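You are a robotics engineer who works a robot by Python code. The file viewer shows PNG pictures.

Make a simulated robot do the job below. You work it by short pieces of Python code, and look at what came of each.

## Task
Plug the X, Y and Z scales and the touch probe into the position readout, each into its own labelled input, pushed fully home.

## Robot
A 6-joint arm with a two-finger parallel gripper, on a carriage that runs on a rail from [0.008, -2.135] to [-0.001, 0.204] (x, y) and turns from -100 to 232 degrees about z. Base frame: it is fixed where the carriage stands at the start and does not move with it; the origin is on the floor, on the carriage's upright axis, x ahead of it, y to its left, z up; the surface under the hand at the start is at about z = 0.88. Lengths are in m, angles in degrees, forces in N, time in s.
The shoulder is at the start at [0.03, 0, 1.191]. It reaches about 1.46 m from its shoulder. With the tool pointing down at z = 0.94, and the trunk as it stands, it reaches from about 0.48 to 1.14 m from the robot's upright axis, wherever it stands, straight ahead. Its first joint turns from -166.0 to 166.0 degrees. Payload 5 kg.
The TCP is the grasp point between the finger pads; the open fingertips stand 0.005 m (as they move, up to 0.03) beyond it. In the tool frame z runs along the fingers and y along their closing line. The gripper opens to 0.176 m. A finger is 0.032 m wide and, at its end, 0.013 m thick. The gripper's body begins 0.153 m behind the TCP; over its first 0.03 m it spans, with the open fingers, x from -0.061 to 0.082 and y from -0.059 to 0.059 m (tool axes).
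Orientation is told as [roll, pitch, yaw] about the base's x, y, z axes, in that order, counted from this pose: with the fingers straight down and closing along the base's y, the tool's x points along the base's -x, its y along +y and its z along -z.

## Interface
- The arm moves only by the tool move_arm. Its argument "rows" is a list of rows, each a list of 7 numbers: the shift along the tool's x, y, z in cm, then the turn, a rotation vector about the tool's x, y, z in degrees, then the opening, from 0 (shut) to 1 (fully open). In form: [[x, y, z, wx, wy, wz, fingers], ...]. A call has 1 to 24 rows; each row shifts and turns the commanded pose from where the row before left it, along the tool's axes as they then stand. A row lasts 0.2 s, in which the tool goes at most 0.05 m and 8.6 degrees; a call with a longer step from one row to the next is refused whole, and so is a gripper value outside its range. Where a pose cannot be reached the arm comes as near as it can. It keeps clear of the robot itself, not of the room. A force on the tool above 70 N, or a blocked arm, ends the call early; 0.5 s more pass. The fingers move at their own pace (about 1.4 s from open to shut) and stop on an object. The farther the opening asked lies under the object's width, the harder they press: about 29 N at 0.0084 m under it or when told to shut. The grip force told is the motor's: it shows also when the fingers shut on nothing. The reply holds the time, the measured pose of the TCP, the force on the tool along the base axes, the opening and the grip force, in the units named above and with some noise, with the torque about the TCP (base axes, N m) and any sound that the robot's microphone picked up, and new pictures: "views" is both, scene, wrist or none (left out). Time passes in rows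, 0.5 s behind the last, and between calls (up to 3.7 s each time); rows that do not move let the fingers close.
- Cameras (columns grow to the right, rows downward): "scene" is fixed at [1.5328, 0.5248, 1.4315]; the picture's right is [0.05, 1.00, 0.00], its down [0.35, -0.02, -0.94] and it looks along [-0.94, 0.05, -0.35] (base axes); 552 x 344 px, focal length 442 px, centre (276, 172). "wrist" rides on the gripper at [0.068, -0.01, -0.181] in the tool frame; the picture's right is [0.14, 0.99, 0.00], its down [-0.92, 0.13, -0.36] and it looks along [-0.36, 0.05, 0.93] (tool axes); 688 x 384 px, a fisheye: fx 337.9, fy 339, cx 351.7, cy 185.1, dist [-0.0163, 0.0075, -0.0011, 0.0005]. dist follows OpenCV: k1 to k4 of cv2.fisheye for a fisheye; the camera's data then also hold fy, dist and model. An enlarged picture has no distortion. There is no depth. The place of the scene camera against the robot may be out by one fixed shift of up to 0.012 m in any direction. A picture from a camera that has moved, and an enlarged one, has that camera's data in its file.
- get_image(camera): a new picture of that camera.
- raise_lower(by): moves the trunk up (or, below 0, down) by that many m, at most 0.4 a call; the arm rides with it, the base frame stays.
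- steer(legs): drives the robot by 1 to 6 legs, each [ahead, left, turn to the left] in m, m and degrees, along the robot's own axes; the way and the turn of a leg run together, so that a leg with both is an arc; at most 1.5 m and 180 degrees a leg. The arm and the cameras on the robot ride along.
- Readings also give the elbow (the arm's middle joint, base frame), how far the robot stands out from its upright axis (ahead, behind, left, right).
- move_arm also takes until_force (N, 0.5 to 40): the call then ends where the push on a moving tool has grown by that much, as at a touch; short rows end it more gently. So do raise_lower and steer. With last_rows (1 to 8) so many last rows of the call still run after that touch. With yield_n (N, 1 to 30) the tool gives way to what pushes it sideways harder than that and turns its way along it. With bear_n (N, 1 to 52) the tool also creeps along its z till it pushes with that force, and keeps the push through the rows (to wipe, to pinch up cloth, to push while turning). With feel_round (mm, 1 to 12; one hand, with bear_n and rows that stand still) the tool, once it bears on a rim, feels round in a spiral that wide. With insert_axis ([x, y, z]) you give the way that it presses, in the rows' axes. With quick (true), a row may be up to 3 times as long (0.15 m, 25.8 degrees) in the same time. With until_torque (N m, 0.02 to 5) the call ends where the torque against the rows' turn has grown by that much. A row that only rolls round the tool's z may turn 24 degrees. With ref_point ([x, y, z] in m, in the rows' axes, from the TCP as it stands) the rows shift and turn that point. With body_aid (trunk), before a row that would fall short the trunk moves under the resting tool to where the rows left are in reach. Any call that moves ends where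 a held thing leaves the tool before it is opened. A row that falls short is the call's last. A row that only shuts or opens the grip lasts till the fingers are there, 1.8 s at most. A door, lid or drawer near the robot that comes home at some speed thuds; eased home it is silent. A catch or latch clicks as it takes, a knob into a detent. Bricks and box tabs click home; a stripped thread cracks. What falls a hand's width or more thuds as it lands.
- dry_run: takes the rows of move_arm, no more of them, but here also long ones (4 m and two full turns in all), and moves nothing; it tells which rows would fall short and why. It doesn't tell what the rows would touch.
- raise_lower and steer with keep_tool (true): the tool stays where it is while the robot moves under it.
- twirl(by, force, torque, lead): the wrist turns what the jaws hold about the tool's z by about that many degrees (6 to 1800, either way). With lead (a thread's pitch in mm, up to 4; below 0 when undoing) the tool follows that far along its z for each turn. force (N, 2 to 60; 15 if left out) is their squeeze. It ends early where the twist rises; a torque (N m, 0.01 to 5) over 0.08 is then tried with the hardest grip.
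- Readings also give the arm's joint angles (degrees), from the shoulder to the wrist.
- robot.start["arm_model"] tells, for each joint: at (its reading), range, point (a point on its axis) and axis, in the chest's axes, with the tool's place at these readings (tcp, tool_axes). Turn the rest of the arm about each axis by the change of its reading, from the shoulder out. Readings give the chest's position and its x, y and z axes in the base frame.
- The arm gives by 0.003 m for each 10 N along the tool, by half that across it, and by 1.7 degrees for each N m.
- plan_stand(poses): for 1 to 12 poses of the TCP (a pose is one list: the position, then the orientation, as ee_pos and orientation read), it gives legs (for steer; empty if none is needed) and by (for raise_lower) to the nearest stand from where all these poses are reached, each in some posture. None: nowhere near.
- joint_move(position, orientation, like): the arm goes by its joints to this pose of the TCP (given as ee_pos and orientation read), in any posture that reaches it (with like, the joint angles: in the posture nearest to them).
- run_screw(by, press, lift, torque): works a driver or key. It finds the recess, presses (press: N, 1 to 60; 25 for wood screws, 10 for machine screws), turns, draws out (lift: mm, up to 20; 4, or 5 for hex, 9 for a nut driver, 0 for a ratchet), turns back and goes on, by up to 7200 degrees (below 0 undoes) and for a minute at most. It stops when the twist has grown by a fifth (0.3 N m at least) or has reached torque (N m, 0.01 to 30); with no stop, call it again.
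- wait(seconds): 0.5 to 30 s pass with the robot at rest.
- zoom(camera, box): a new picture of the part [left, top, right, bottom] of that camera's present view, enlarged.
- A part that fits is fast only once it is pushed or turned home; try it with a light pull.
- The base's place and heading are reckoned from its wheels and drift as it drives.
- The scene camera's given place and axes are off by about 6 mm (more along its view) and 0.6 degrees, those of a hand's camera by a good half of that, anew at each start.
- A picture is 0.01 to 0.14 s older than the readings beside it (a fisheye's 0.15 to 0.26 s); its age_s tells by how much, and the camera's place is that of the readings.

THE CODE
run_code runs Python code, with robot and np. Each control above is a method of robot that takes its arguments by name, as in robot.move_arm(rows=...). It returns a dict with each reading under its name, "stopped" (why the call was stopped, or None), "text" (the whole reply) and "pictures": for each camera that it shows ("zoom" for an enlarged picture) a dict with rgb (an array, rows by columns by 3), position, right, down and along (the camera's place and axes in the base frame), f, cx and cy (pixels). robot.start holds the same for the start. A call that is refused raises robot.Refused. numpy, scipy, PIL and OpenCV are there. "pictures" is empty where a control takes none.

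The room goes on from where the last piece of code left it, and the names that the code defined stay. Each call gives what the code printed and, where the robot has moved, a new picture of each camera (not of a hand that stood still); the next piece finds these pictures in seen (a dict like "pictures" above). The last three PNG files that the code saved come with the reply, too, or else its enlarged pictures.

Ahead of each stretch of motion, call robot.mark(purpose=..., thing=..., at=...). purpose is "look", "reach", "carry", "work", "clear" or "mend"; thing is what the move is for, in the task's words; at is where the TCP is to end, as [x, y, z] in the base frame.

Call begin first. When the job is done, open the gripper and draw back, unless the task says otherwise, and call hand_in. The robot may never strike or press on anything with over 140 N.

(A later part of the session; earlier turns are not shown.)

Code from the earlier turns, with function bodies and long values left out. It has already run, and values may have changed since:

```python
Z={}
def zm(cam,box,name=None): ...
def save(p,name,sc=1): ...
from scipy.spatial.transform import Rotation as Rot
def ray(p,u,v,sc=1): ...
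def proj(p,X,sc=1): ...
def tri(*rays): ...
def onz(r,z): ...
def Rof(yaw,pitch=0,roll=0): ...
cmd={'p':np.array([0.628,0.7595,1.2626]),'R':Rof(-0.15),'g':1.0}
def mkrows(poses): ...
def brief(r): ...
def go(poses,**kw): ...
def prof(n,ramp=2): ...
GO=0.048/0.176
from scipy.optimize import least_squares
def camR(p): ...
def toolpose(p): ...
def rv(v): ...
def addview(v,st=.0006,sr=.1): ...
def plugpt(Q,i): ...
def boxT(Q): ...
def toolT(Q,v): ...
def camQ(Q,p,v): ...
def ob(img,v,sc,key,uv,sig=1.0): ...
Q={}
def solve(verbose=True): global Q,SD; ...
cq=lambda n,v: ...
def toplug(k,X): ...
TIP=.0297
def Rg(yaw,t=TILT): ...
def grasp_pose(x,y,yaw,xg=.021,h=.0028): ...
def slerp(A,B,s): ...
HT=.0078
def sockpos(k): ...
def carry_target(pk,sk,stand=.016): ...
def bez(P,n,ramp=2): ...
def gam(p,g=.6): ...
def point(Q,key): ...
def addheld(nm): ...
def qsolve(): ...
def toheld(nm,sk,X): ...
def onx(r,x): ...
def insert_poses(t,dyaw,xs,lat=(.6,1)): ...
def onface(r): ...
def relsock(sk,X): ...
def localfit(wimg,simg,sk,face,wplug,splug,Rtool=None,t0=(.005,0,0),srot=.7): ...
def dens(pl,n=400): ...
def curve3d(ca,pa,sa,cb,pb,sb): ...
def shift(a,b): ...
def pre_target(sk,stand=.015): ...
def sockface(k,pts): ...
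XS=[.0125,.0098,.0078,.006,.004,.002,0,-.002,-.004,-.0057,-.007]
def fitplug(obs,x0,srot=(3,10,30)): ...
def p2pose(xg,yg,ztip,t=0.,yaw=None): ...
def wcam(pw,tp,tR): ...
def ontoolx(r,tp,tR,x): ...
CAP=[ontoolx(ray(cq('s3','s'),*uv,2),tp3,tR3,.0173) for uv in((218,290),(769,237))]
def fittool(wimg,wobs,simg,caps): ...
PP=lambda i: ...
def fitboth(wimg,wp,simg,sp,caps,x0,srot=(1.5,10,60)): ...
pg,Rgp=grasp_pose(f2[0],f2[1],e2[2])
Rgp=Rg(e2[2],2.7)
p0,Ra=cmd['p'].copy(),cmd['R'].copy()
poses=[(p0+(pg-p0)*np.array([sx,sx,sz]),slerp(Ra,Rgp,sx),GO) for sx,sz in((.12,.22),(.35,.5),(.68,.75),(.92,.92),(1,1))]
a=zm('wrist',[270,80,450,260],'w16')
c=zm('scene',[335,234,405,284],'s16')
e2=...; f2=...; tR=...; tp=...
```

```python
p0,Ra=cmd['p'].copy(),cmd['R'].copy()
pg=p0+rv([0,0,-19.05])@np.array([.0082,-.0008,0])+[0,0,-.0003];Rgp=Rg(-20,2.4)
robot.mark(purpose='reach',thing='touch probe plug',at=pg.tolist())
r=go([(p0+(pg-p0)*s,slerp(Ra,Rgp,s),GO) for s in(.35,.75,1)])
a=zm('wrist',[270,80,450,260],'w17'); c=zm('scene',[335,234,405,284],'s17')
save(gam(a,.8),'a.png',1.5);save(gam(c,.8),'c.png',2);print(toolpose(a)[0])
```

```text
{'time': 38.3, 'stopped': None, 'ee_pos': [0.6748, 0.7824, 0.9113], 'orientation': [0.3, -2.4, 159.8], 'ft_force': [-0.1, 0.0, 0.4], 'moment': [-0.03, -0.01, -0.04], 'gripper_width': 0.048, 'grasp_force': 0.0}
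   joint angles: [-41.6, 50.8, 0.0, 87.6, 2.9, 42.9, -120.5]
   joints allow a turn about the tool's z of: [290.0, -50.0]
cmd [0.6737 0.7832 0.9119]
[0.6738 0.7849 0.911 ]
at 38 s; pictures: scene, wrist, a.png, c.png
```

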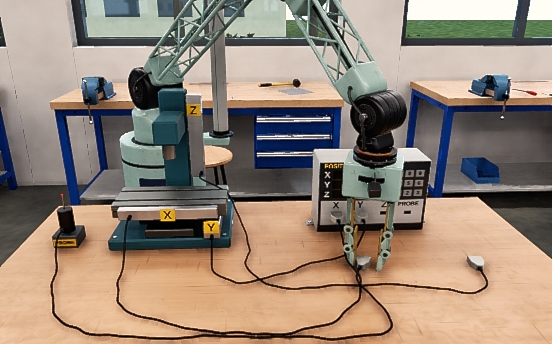

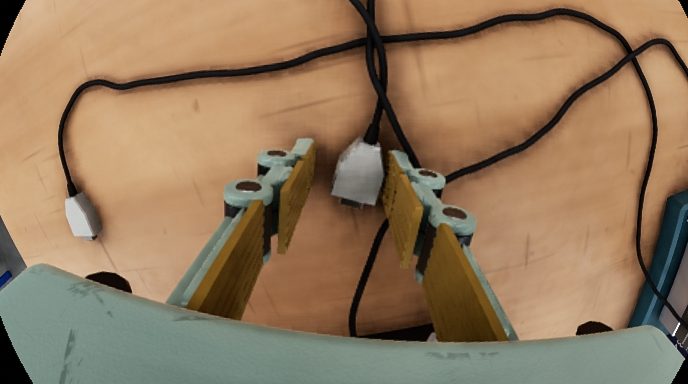

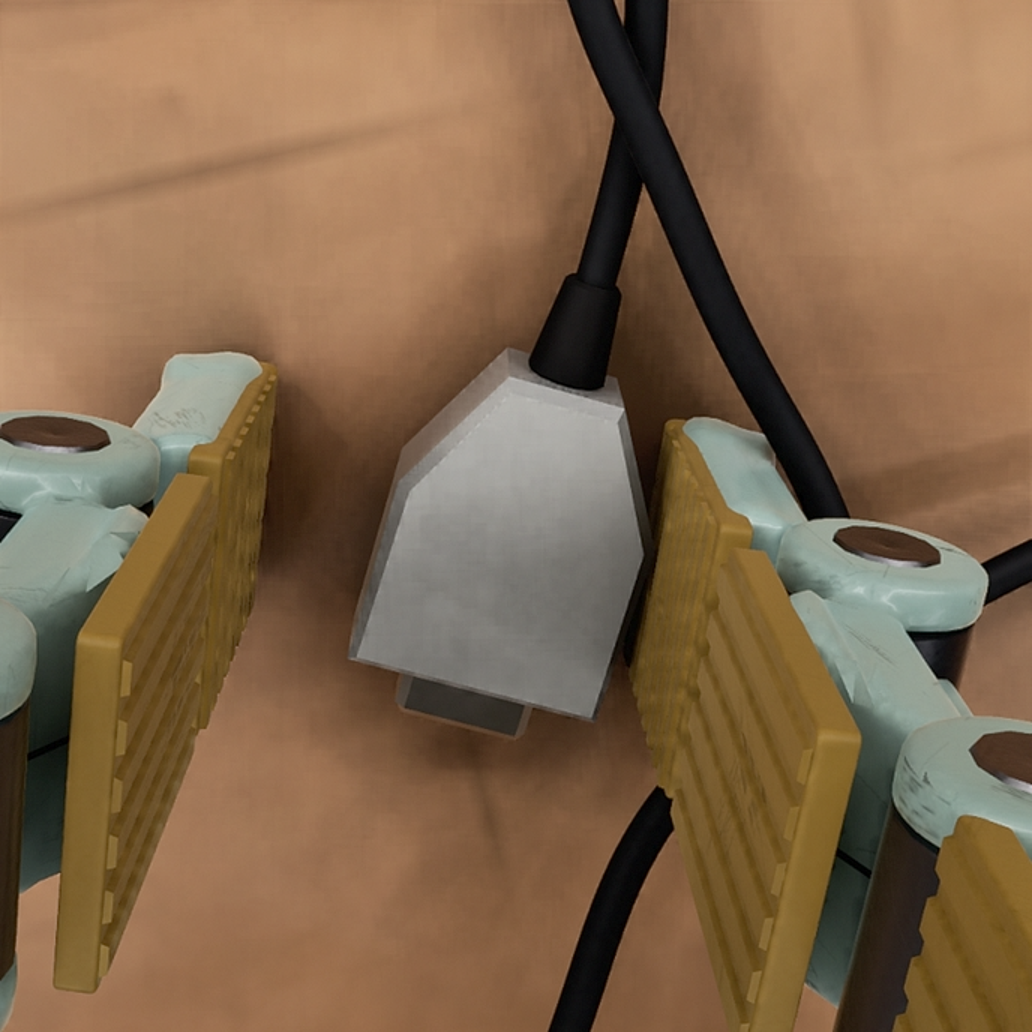

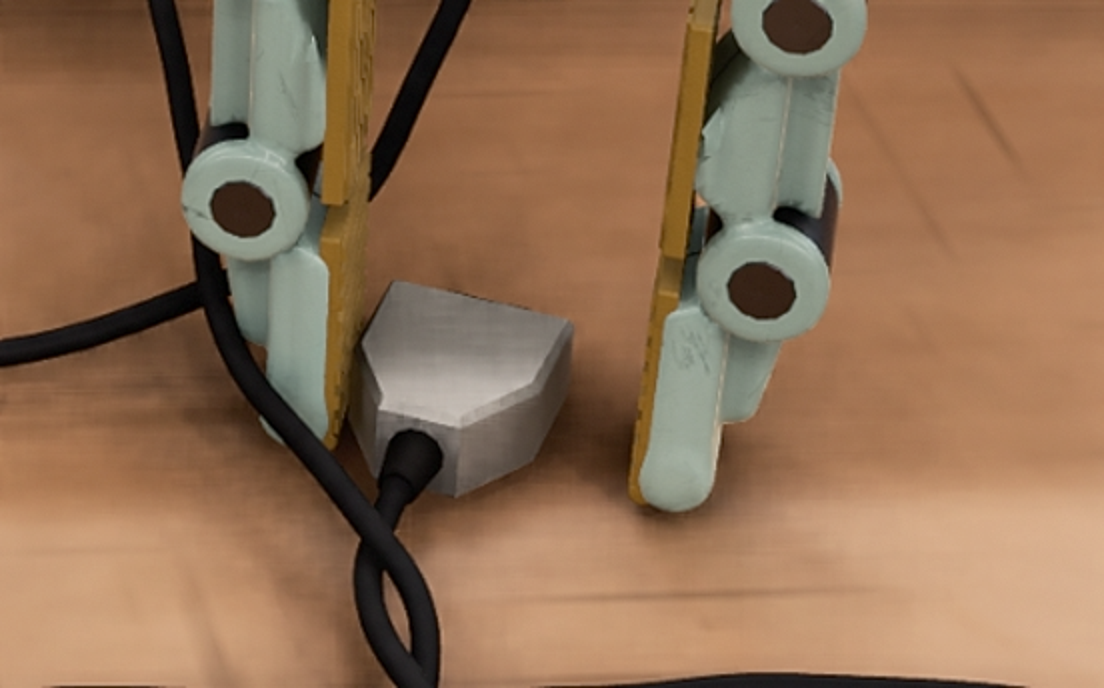

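```python
tp,tR,f2,e2=fitboth('w17',dict(enumerate([(591,714),(359,658),(643,559),(411,490),(616,422),(507,390)])),'s17',dict(enumerate([(397,282),(566,320),(365,340),(531,383),(383,394),(458,413)])),[(242,208),(761,290)],[*f2,*e2],srot=(3,10,60))
Rp=Rot.from_euler('xyz',e2,degrees=True).as_matrix();tip=tp+tR[:,2]*TIP
print('front',rv([0,0,-20]).T@(f2-tip)*1000,'mid-left corner',rv([0,0,-20]).T@(f2+Rp@[.024,-.016,0]-tip)*1000)
```

```text
tool [0.6737 0.784  0.9117] plug [653.9178 786.0519 887.3386  -0.6154  -1.0576 -28.0898] rms 1.1403651533044943
front [-18.1121  -4.7348   5.2975] mid-left corner [  3.3904 -23.9511   5.9123]
at 38 s; pictures: none, as the robot has not moved
```

```python
r=go([(cmd['p'],cmd['R'],0.0),(cmd['p'],cmd['R'],0.0)])
a=zm('wrist',[280,125,420,265],'w18'); c=zm('scene',[335,234,405,284],'s18')
save(gam(a,.8),'a.png',1.5);save(gam(c,.8),'c.png',2);print(toolpose(a)[0])
```

```text
{'time': 39.1, 'stopped': None, 'ee_pos': [0.6745, 0.7824, 0.9113], 'orientation': [0.3, -2.3, 160.1], 'ft_force': [-1.0, -0.2, 0.3], 'moment': [-0.05, 0.02, 0.0], 'gripper_width': 0.0364, 'grasp_force': 29.1}
   mean force: [-0.66, 0.26, 0.48]
   joint angles: [-41.6, 50.8, 0.0, 87.6, 2.8, 43.0, -120.8]
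   joints allow a turn about the tool's z of: [290.0, -50.0]
cmd [0.6737 0.7832 0.9119]
[0.6745 0.7839 0.9113]
at 39 s; pictures: scene, wrist, a.png, c.png
```

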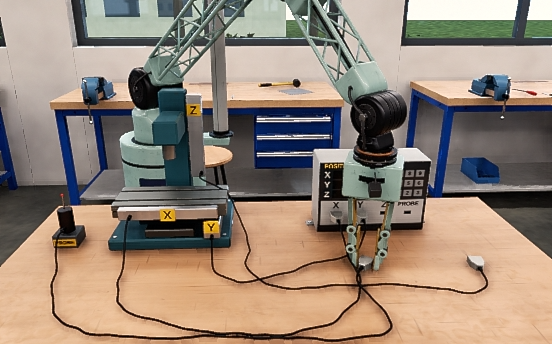

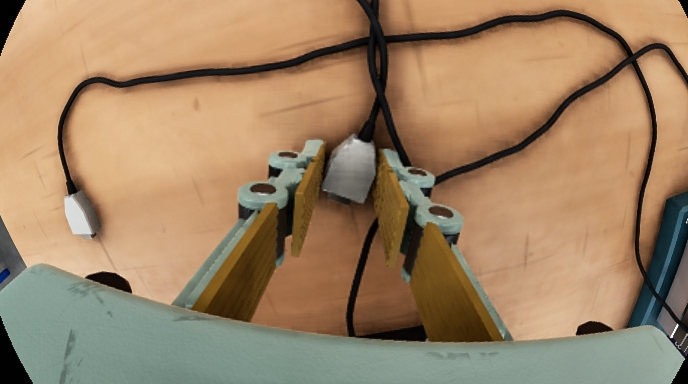

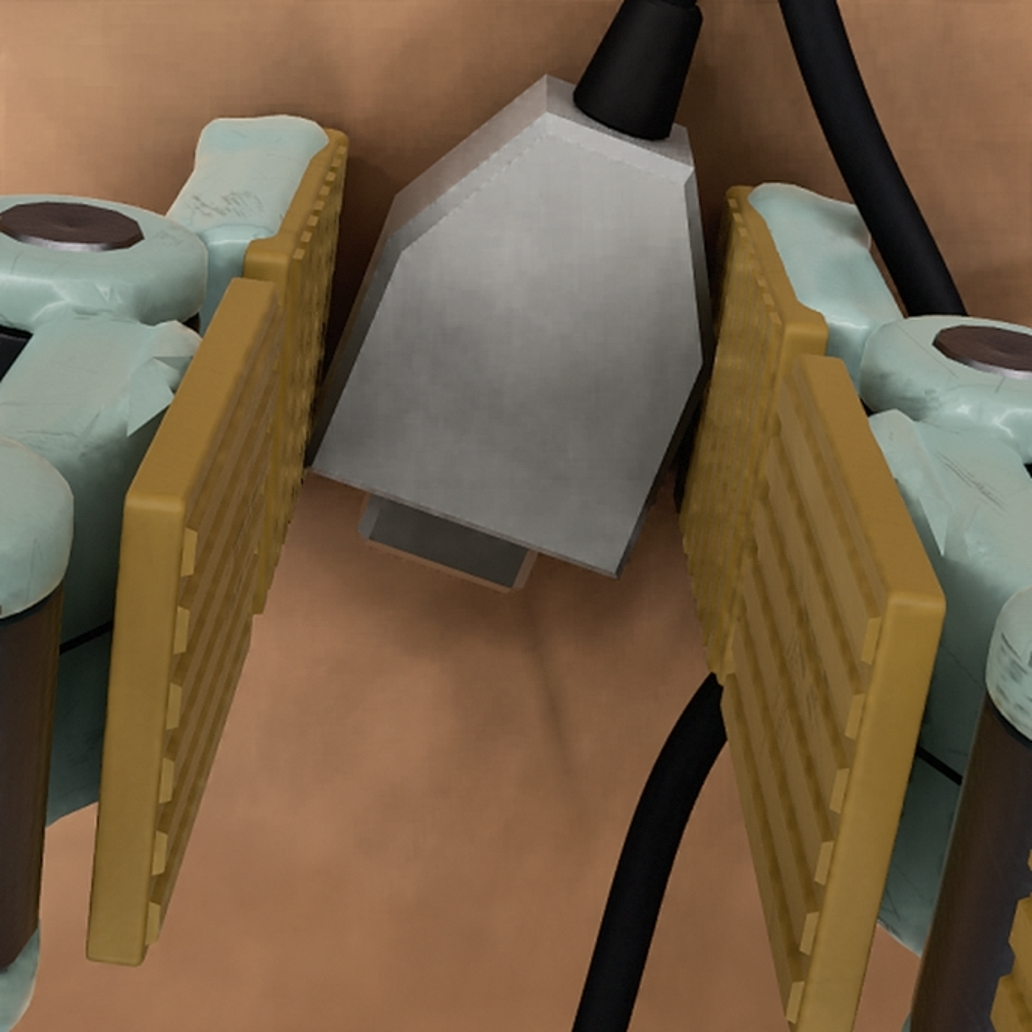

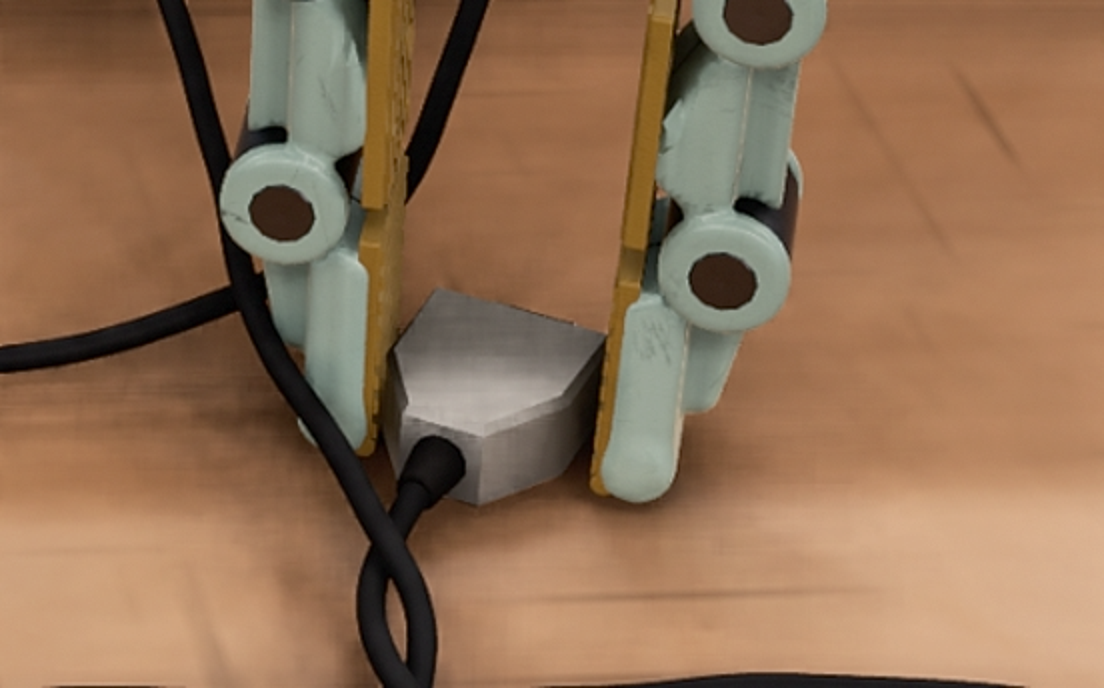

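```python
p0,Ra=cmd['p'].copy(),cmd['R'].copy()
pt=np.array([.648,.848,p0[2]]);Rt=Rg(-25,2.4)
B,ss=bez([p0,p0+[-.003,.02,.005],pt+[.014,-.016,.005],pt],7)
robot.mark(purpose='mend',thing='touch probe plug',at=pt.tolist())
r=go([(q,slerp(Ra,Rt,s),0.0) for q,s in zip(B,ss)])
a=zm('wrist',[270,20,510,260],'w19'); c=zm('scene',[325,225,435,300],'s19')
save(gam(a,.8),'a.png',1.5);save(gam(c,.8),'c.png',2);print(toolpose(a)[0])
```

```text
{'time': 40.9, 'stopped': None, 'ee_pos': [0.6473, 0.8474, 0.9127], 'orientation': [0.1, -2.1, 155.1], 'ft_force': [0.1, -1.1, 1.0], 'moment': [0.01, -0.01, 0.0], 'gripper_width': 0.0364, 'grasp_force': 28.9}
   joint angles: [-45.7, 52.4, 0.0, 83.6, 3.0, 44.8, -111.6]
   joints allow a turn about the tool's z of: [280.0, -60.0]
cmd [0.648  0.848  0.9119]
[0.6473 0.8482 0.9115]
at 41 s; pictures: scene, wrist, a.png, c.png
```

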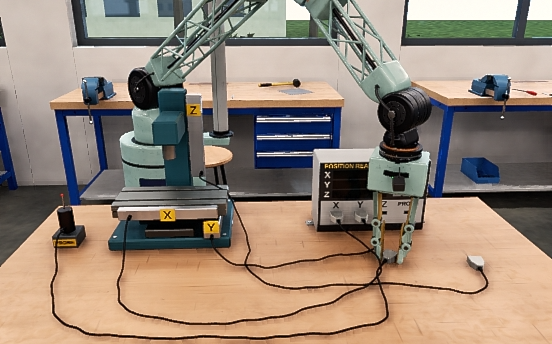

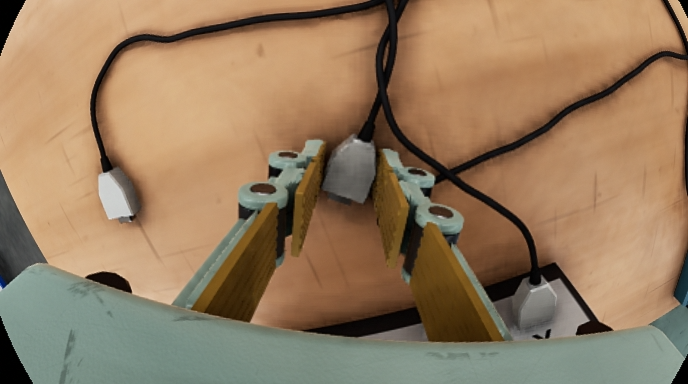

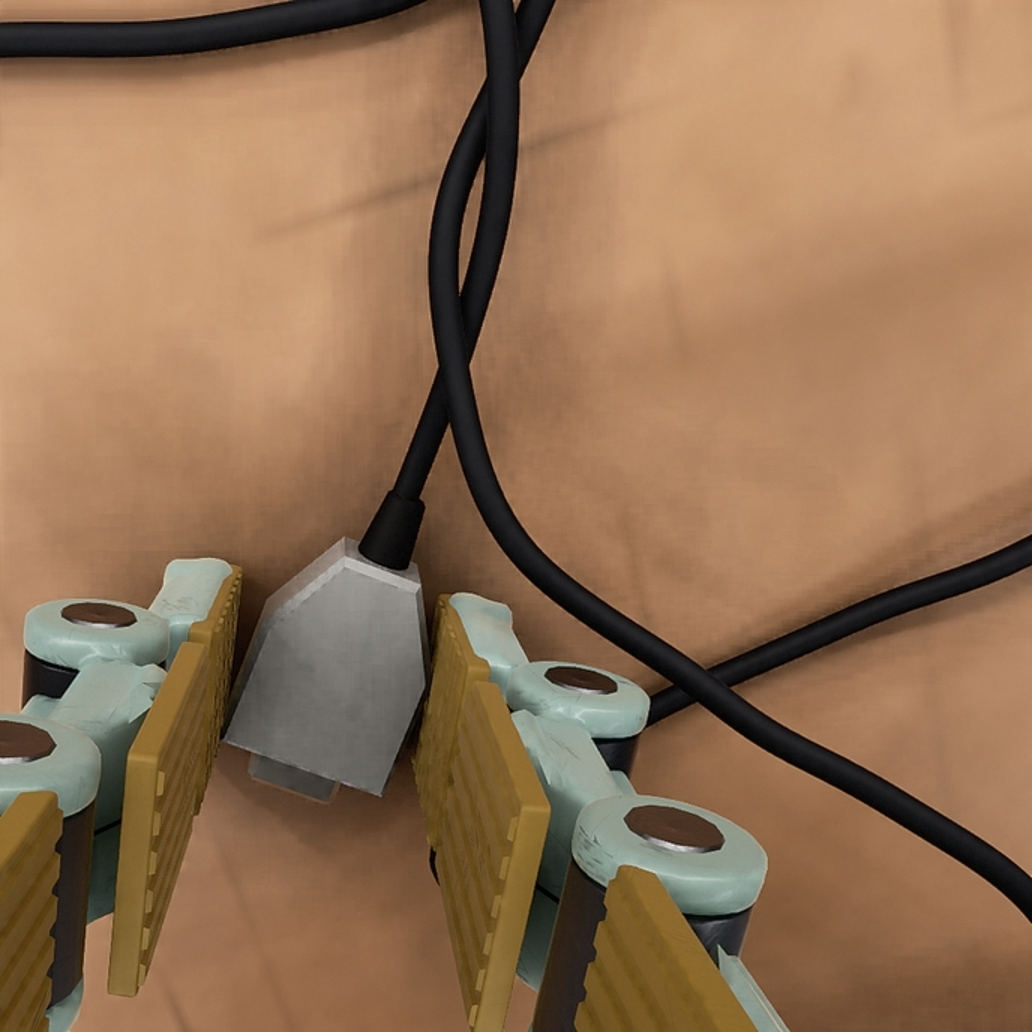

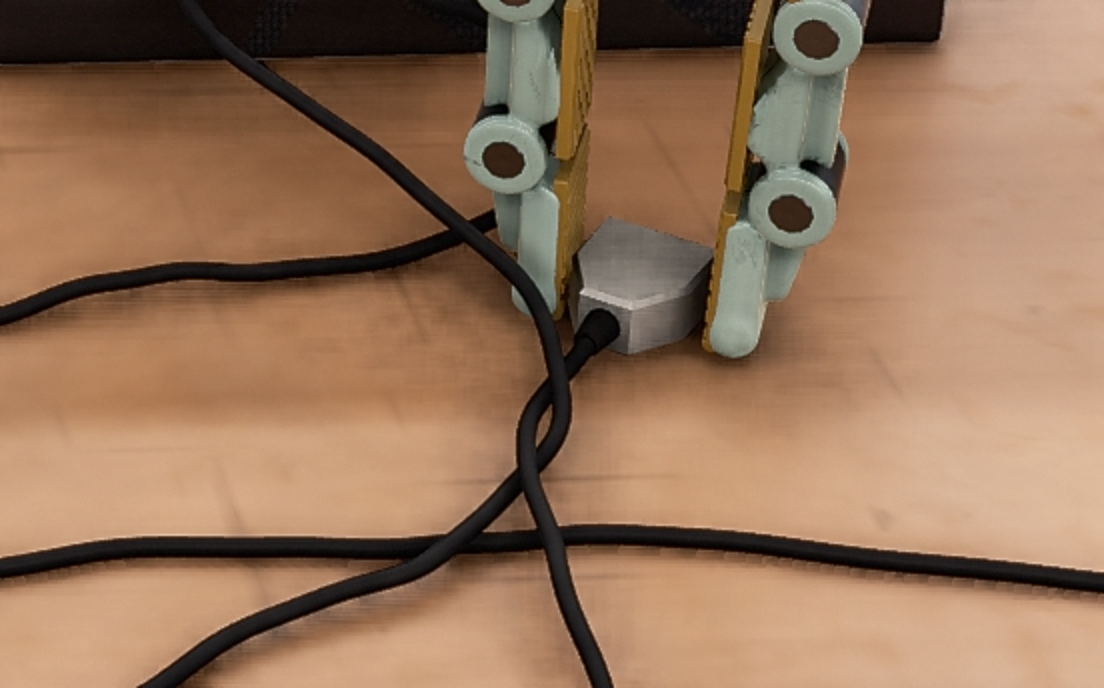

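```python
c=zm('scene',[340,208,410,268],'s19b');save(gam(c,.5),'c.png',2)
a=zm('wrist',[345,160,455,270],'w19b');save(gam(a,.6),'a.png',1.5)
```

```text
at 41 s; pictures: c.png, a.png
```

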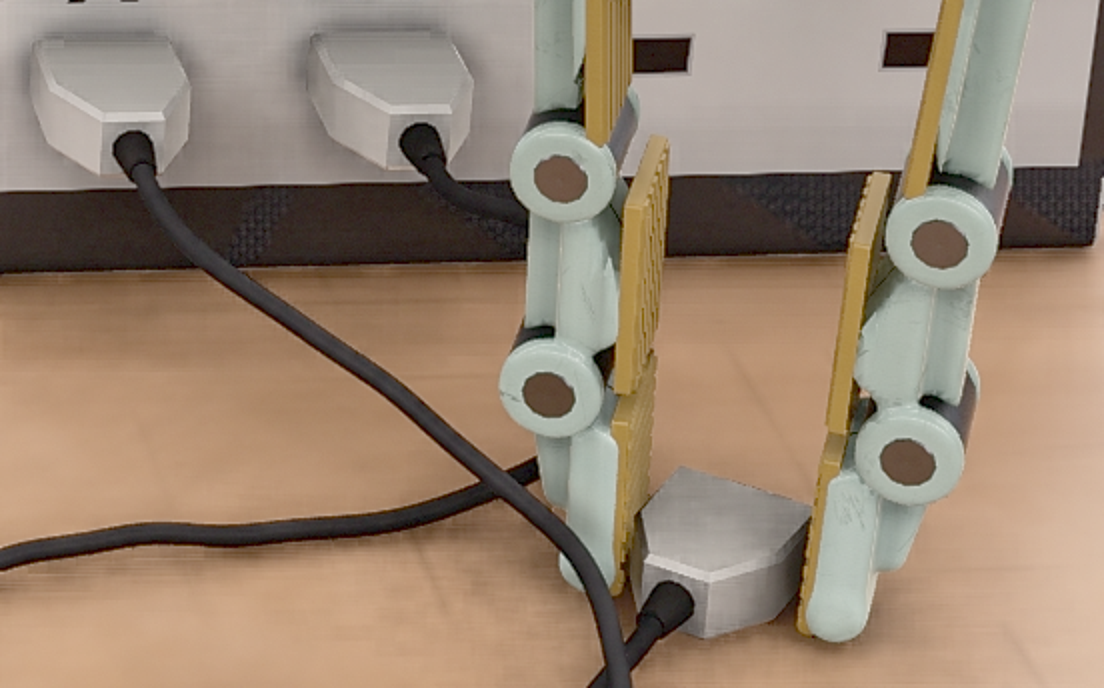

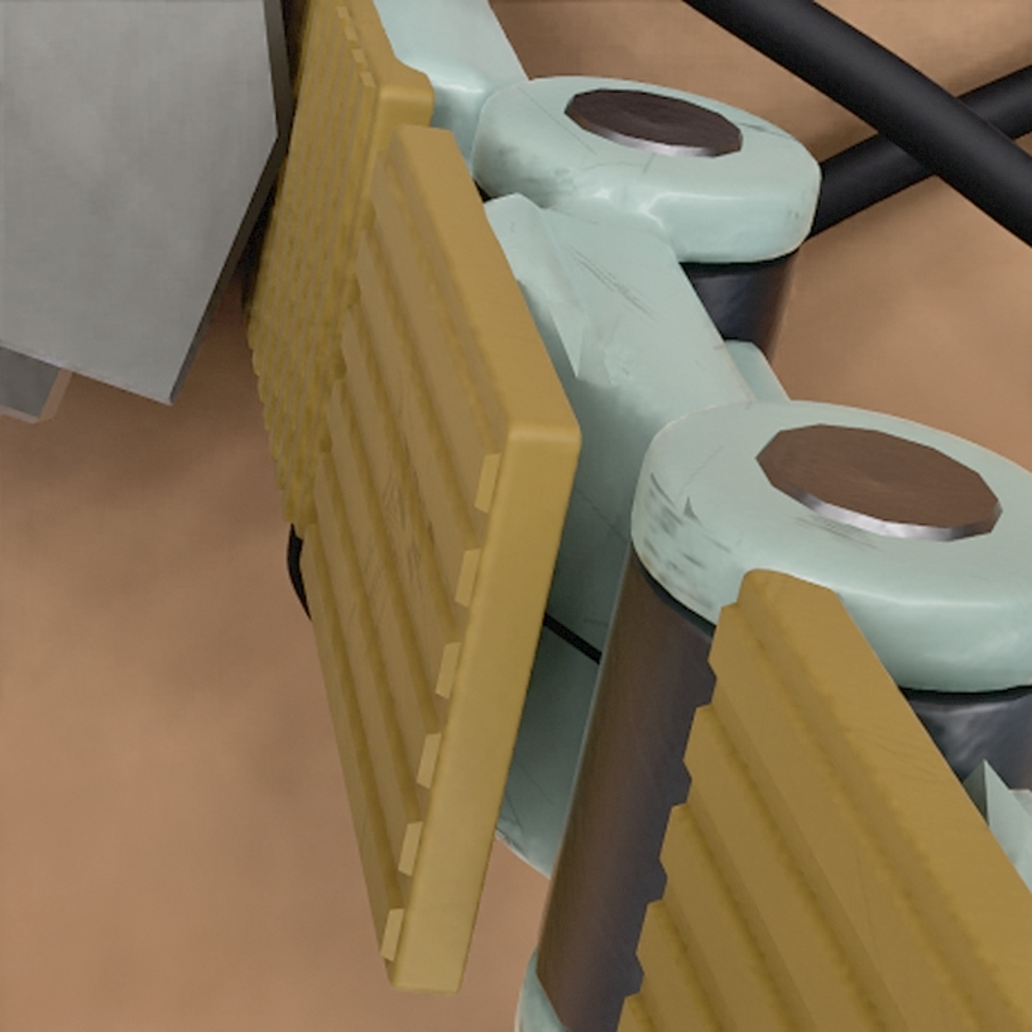

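```python
G2=.045/.176
r=go([(cmd['p'],cmd['R'],G2),(cmd['p'],cmd['R'],G2)])
a=zm('wrist',[270,80,450,260],'w20'); c=zm('scene',[355,230,425,280],'s20')
save(gam(a,.8),'a.png',1.5);save(gam(c,.8),'c.png',2);print(toolpose(a)[0])
```

```text
{'time': 42.1, 'stopped': None, 'ee_pos': [0.6475, 0.8475, 0.9125], 'orientation': [0.0, -2.2, 155.1], 'ft_force': [0.3, -0.4, -0.7], 'moment': [0.02, 0.01, 0.01], 'gripper_width': 0.045, 'grasp_force': 0.1}
   mean force: [0.43, -0.18, -0.19]
   joint angles: [-45.7, 52.4, 0.0, 83.7, 3.1, 44.8, -111.8]
   joints allow a turn about the tool's z of: [280.0, -60.0]
cmd [0.648  0.848  0.9119]
[0.6475 0.8482 0.9114]
at 42 s; pictures: scene, wrist, a.png, c.png
```

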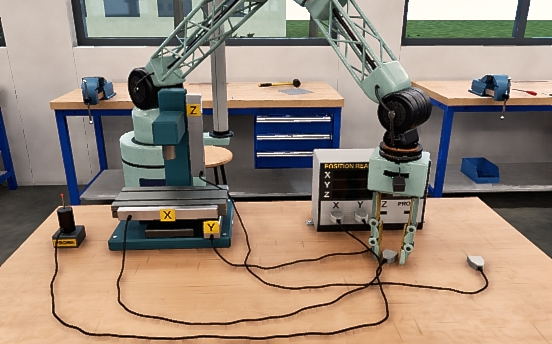

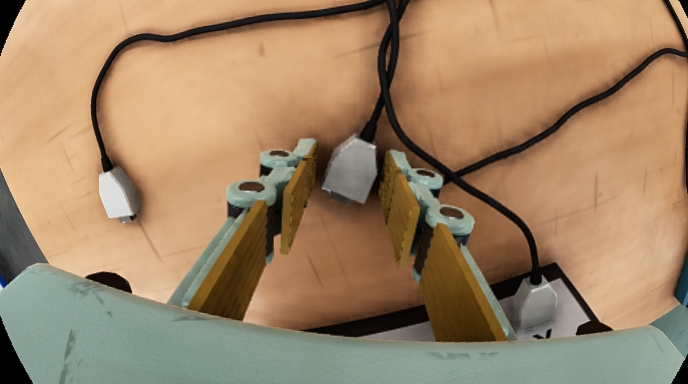

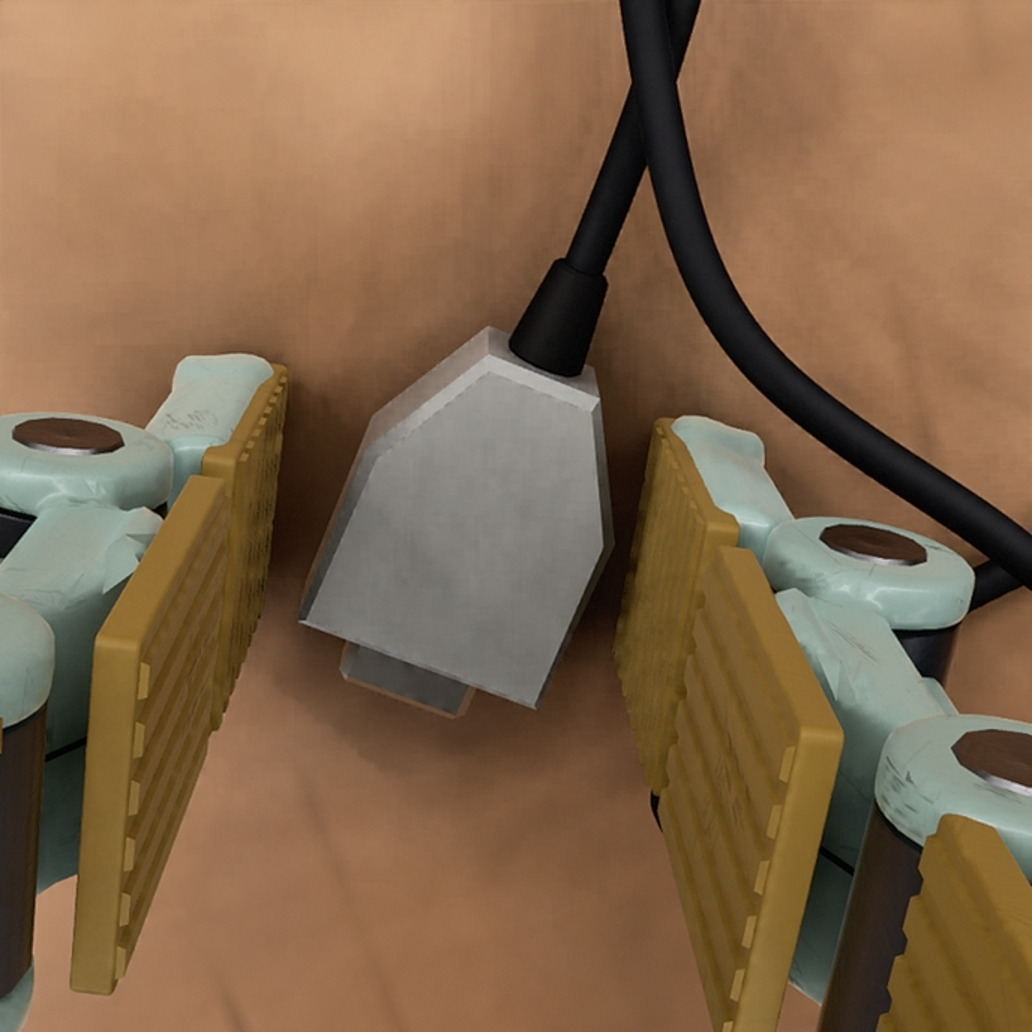

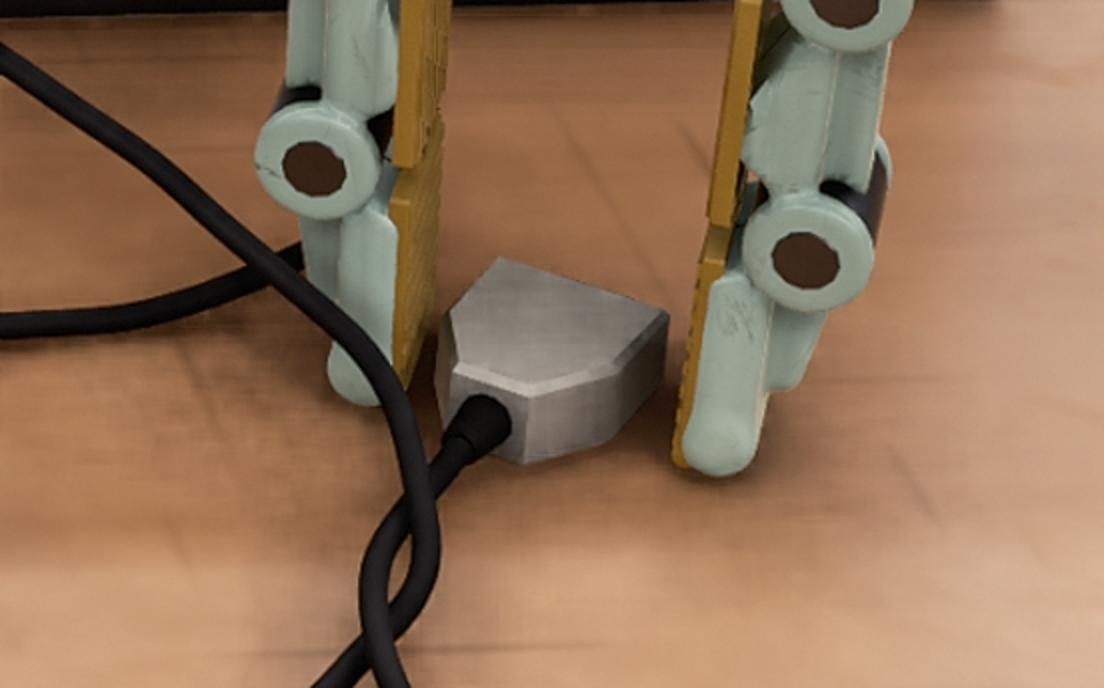

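```python
CAP48=[c.copy() for c in CAP]
CAP=[CAP48[0]-[0,.0015,0],CAP48[1]+[0,.0015,0]]
tp,tR,f2,e2=fitboth('w20',dict(enumerate([(532,703),(310,620),(602,551),(377,461),(589,411),(490,370)])),'s20',dict(enumerate([(502,257),(663,309),(452,313),(612,362),(460,363),(530,384)])),[(313,168),(806,261)],[.632,.858,.8875,0,0,-39],srot=(3,10,60))
pg,Rgp=grasp_pose(f2[0],f2[1],e2[2]);print(pg,Rot.from_matrix(tR@cmd['R'].T).as_rotvec(degrees=True))
cmd['p']=np.r_[tp[:2],cmd['p'][2]];pg[2]=cmd['p'][2]
p0,Ra=cmd['p'].copy(),cmd['R'].copy()
robot.mark(purpose='mend',thing='touch probe plug',at=pg.tolist())
r=go([(p0+(pg-p0)*s,slerp(Ra,Rgp,s),g/.176) for s,g in((.25,.045),(.6,.045),(.87,.041),(1,.041))])
a=zm('wrist',[280,125,420,265],'w21');save(gam(a,.8),'a.png',1.5)
```

```text
tool [0.6482 0.8483 0.9119] plug [633.6545 857.674  887.3646   0.4527  -0.4391 -39.1641] rms 0.976182421994874
[0.6511 0.8434 0.9122] [-0.0863 -0.0718  0.1023]
{'time': 43.4, 'stopped': None, 'ee_pos': [0.6509, 0.8436, 0.9115], 'orientation': [0.0, -3.0, 140.8], 'ft_force': [0.6, -0.5, 1.1], 'moment': [0.0, -0.03, 0.03], 'gripper_width': 0.0411, 'grasp_force': 0.1}
   joint angles: [-45.1, 52.1, 0.0, 84.5, 4.2, 43.8, -98.9]
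   joints allow a turn about the tool's z of: [270.0, -70.0]
cmd [0.6511 0.8434 0.9119]
at 43 s; pictures: scene, wrist, a.png
```

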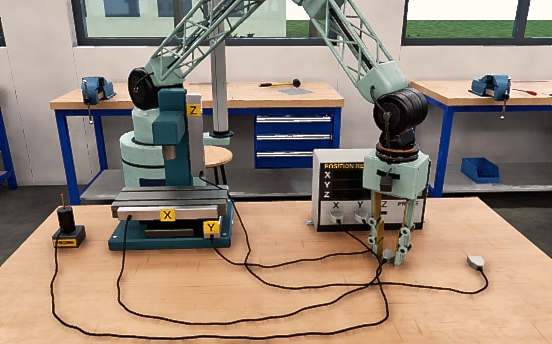

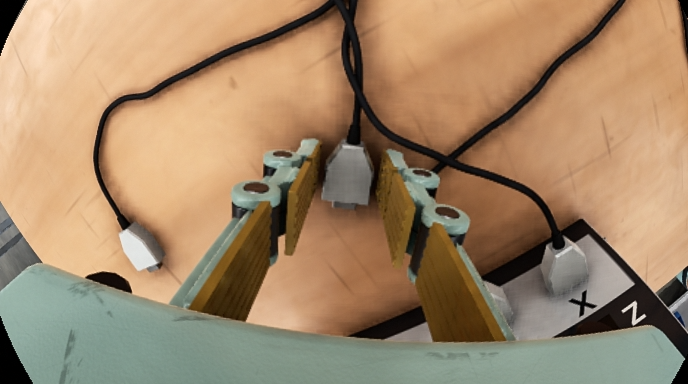

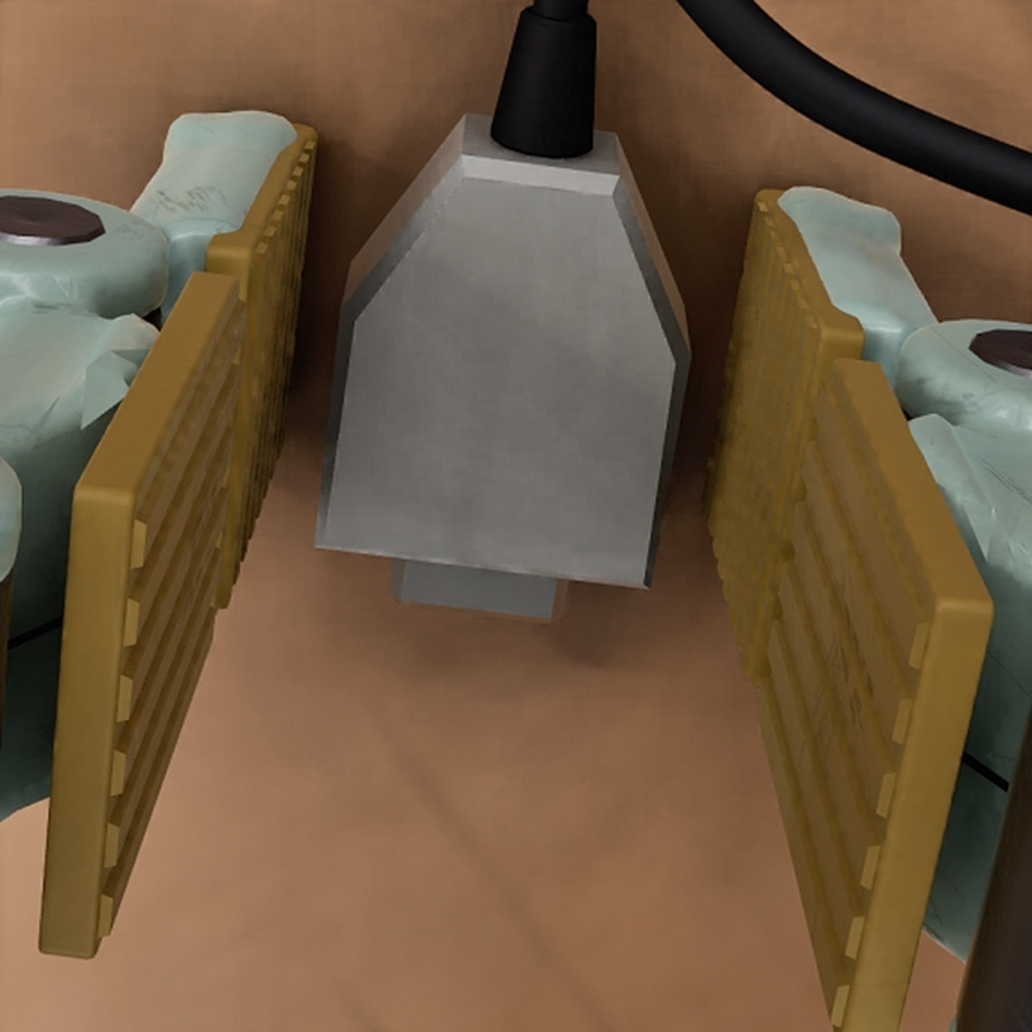

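```python
r=go([(cmd['p'],cmd['R'],0.0)])
assert abs(r['gripper_width']-.0319)<.0006
pt,Rt=pre_target(3);pt[2]=.959;p0,Ra=cmd['p'].copy(),cmd['R'].copy()
B,ss=bez([p0,p0+[-.003,.03,.025],[.60,pt[1]-.003,pt[2]],pt],10);print(B)
robot.mark(purpose='carry',thing='touch probe plug',at=pt.tolist())
r=go([(q,slerp(Ra,Rt,min(1,s/.85)),0.0) for q,s in zip(B,ss)])
a=zm('wrist',[280,125,420,265],'w22'); c=zm('scene',[394,203,434,228],'s22');b=zm('scene',[310,200,500,320],'s22b')
save(gam(a,.7),'a.png',1.5);save(gam(b,.7),'b.png',2);save(gam(c,.8),'c.png',2);print(toolpose(a)[0])
```

```text
{'time': 43.9, 'stopped': None, 'ee_pos': [0.6511, 0.8435, 0.9114], 'orientation': [0.0, -3.0, 140.8], 'ft_force': [0.5, -0.3, 0.1], 'moment': [0.01, -0.01, 0.02], 'gripper_width': 0.032, 'grasp_force': 28.6}
   mean force: [0.48, 0.11, 0.22]
   joint angles: [-45.1, 52.1, 0.0, 84.5, 4.2, 43.8, -98.9]
   joints allow a turn about the tool's z of: [270.0, -70.0]
cmd [0.6511 0.8434 0.9119]
[[0.6503 0.8485 0.916 ]
 [0.6467 0.8588 0.9232]
 [0.6382 0.874  0.9324]
 [0.6271 0.8882 0.94  ]
 [0.6139 0.9013 0.9464]
 [0.5989 0.9129 0.9516]
 [0.5822 0.9224 0.9556]
 [0.564  0.9292 0.9581]
 [0.5512 0.9318 0.9589]
 [0.5446 0.9324 0.959 ]]
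{'time': 46.4, 'stopped': None, 'ee_pos': [0.5442, 0.9336, 0.9589], 'orientation': [0.1, -3.0, 180.0], 'ft_force': [-0.7, -0.2, 0.3], 'moment': [0.01, 0.03, -0.03], 'gripper_width': 0.032, 'grasp_force': 29.1}
   joint angles: [-54.2, 50.1, 0.0, 82.1, 3.1, 49.7, -128.0]
   joints allow a turn about the tool's z of: [300.0, -40.0]
cmd [0.5446 0.9324 0.959 ]
[0.5448 0.9324 0.9577]
at 46 s; pictures: scene, wrist, a.png, b.png, c.png
```

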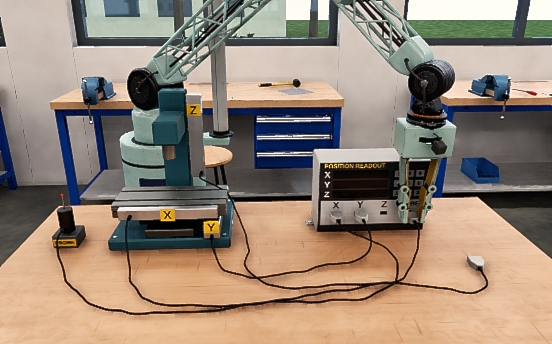

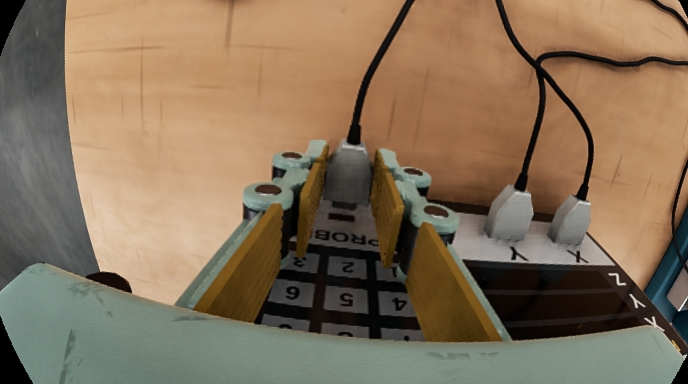

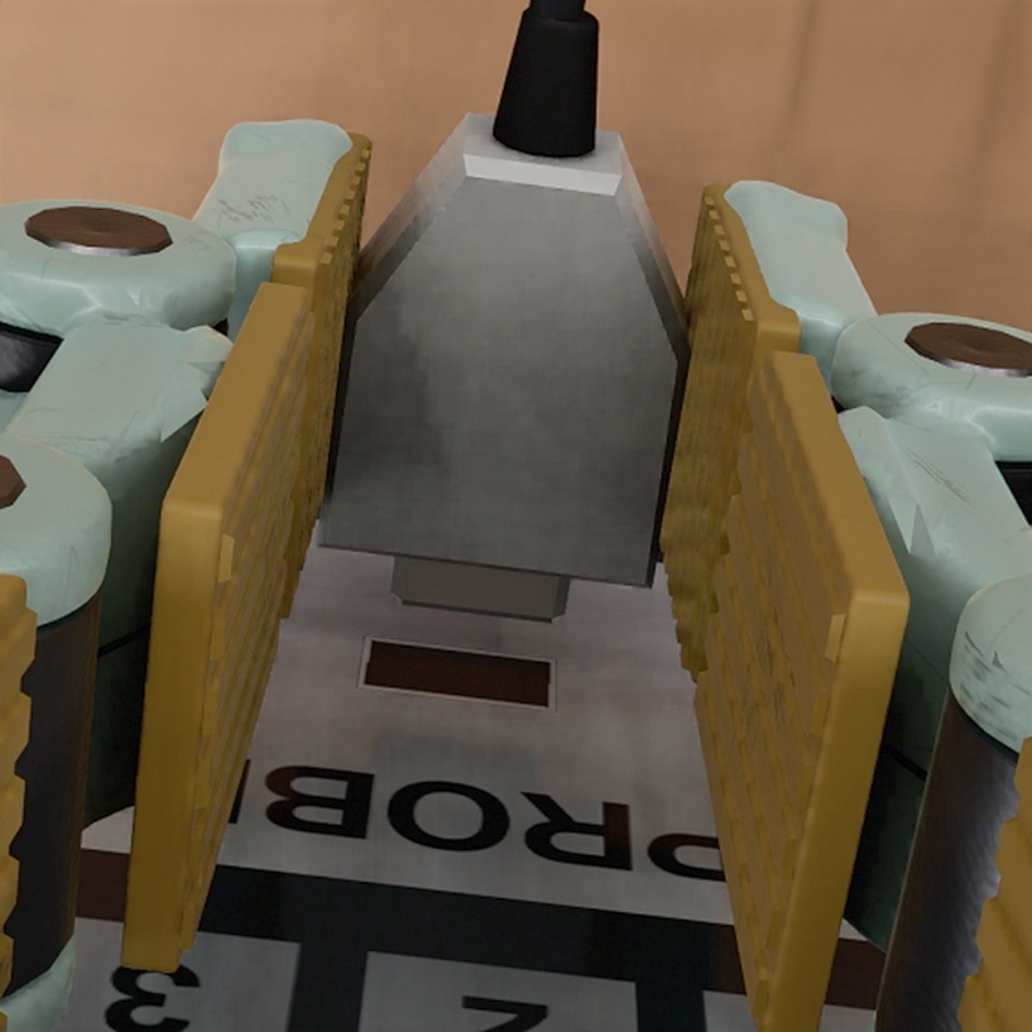

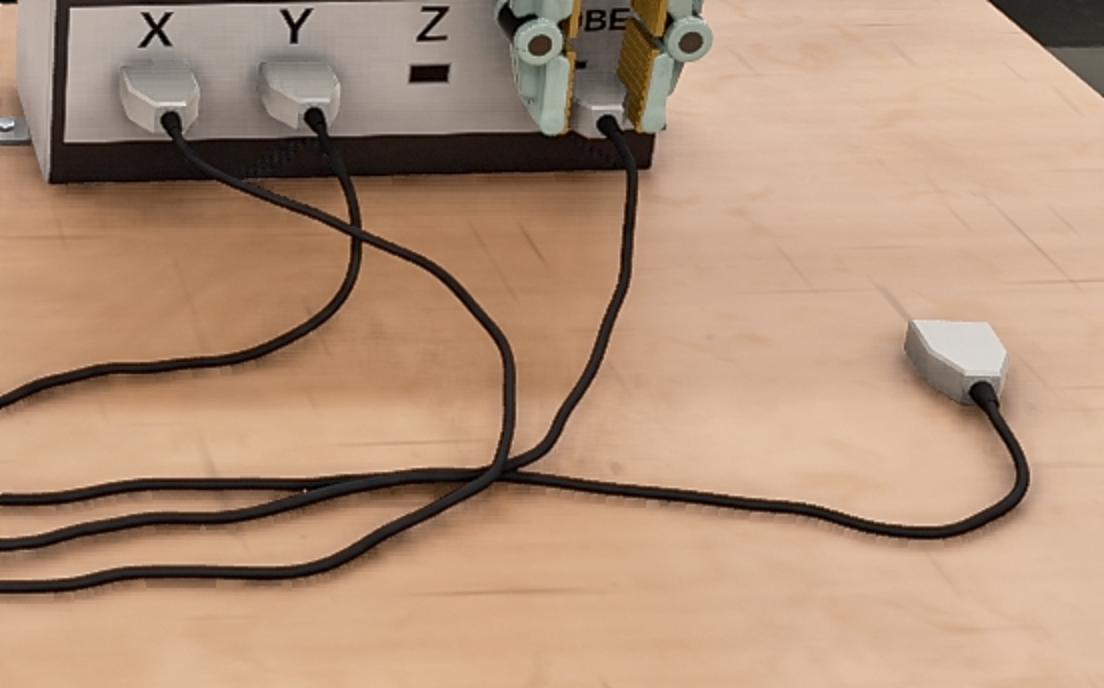

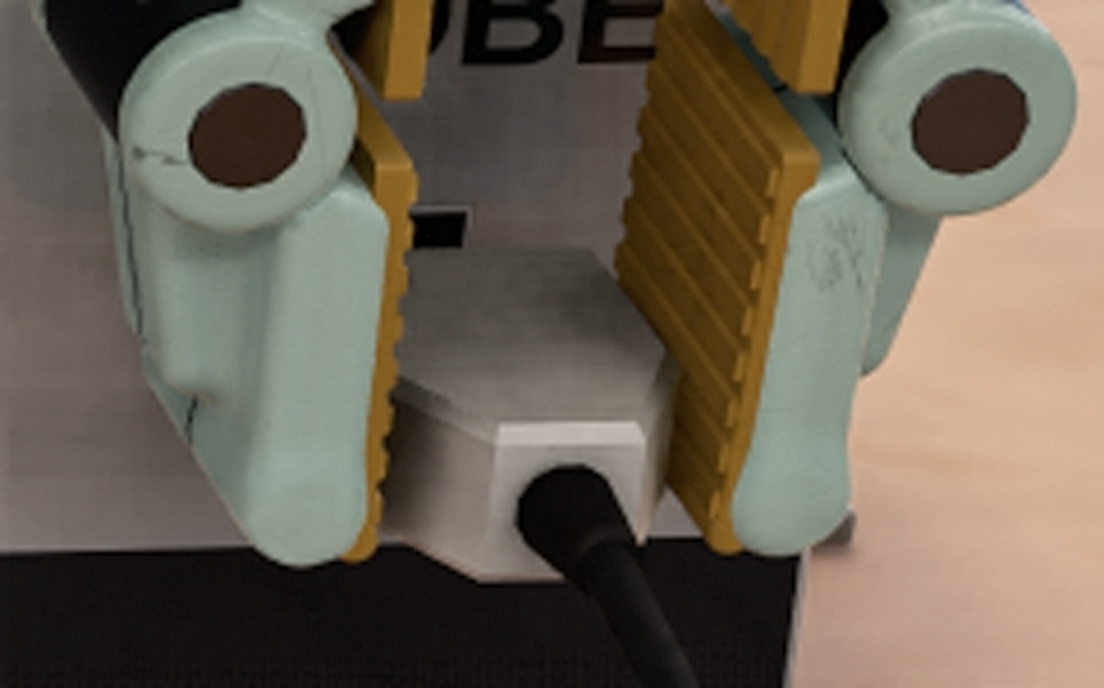

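```python
WP=dict(enumerate([(644,583),(328,543),(676,365),(357,321),(614,195),(466,176)]))
res=localfit('w22','s22',3,sockface(3,[(549,707),(363,683),(371,640),(550,663)]),WP,dict(zip((1,3,4,5),[(589,249),(666,346),(500,424),(637,422)])),t0=(.015,0,0))
t=res[1];assert abs(t[1])<.002 and abs(t[2])<.001
poses=insert_poses([t[0],t[1]+.00015,t[2]],-res[2][2]*.6,XS)
home=poses[6][0].copy()
robot.mark(purpose='work',thing='touch probe plug',at=home.tolist())
r=go(poses,until_force=26)
a=zm('wrist',[280,125,420,265],'w23'); c=zm('scene',[394,203,434,228],'s23')
save(gam(a,.7),'a.png',1.5);save(gam(c,.8),'c.png',2);print(toolpose(a)[0],home)
```

```text
rms 0.97 tool [0.5452 0.9317 0.9595] plug mm [15.85 -0.77  0.99] [0.17 0.12 0.23] rot [ 0.04 -0.61 -0.29] [0.42 0.3  0.16]
{'time': 48.7, 'stopped': None, 'ee_pos': [0.5292, 0.9324, 0.9578], 'orientation': [0.0, -2.5, -179.8], 'ft_force': [16.0, 0.6, 1.2], 'moment': [-0.02, -0.22, -0.04], 'gripper_width': 0.032, 'grasp_force': 28.7}
   joint angles: [-55.2, 49.2, 0.0, 84.2, 2.8, 47.9, -127.0]
   joints allow a turn about the tool's z of: [300.0, -40.0]
   heard: snap
cmd [0.5218 0.933  0.958 ]
[0.5273 0.9329 0.9577] [0.5288 0.933  0.958 ]
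at 49 s; pictures: scene, wrist, a.png, c.png
```

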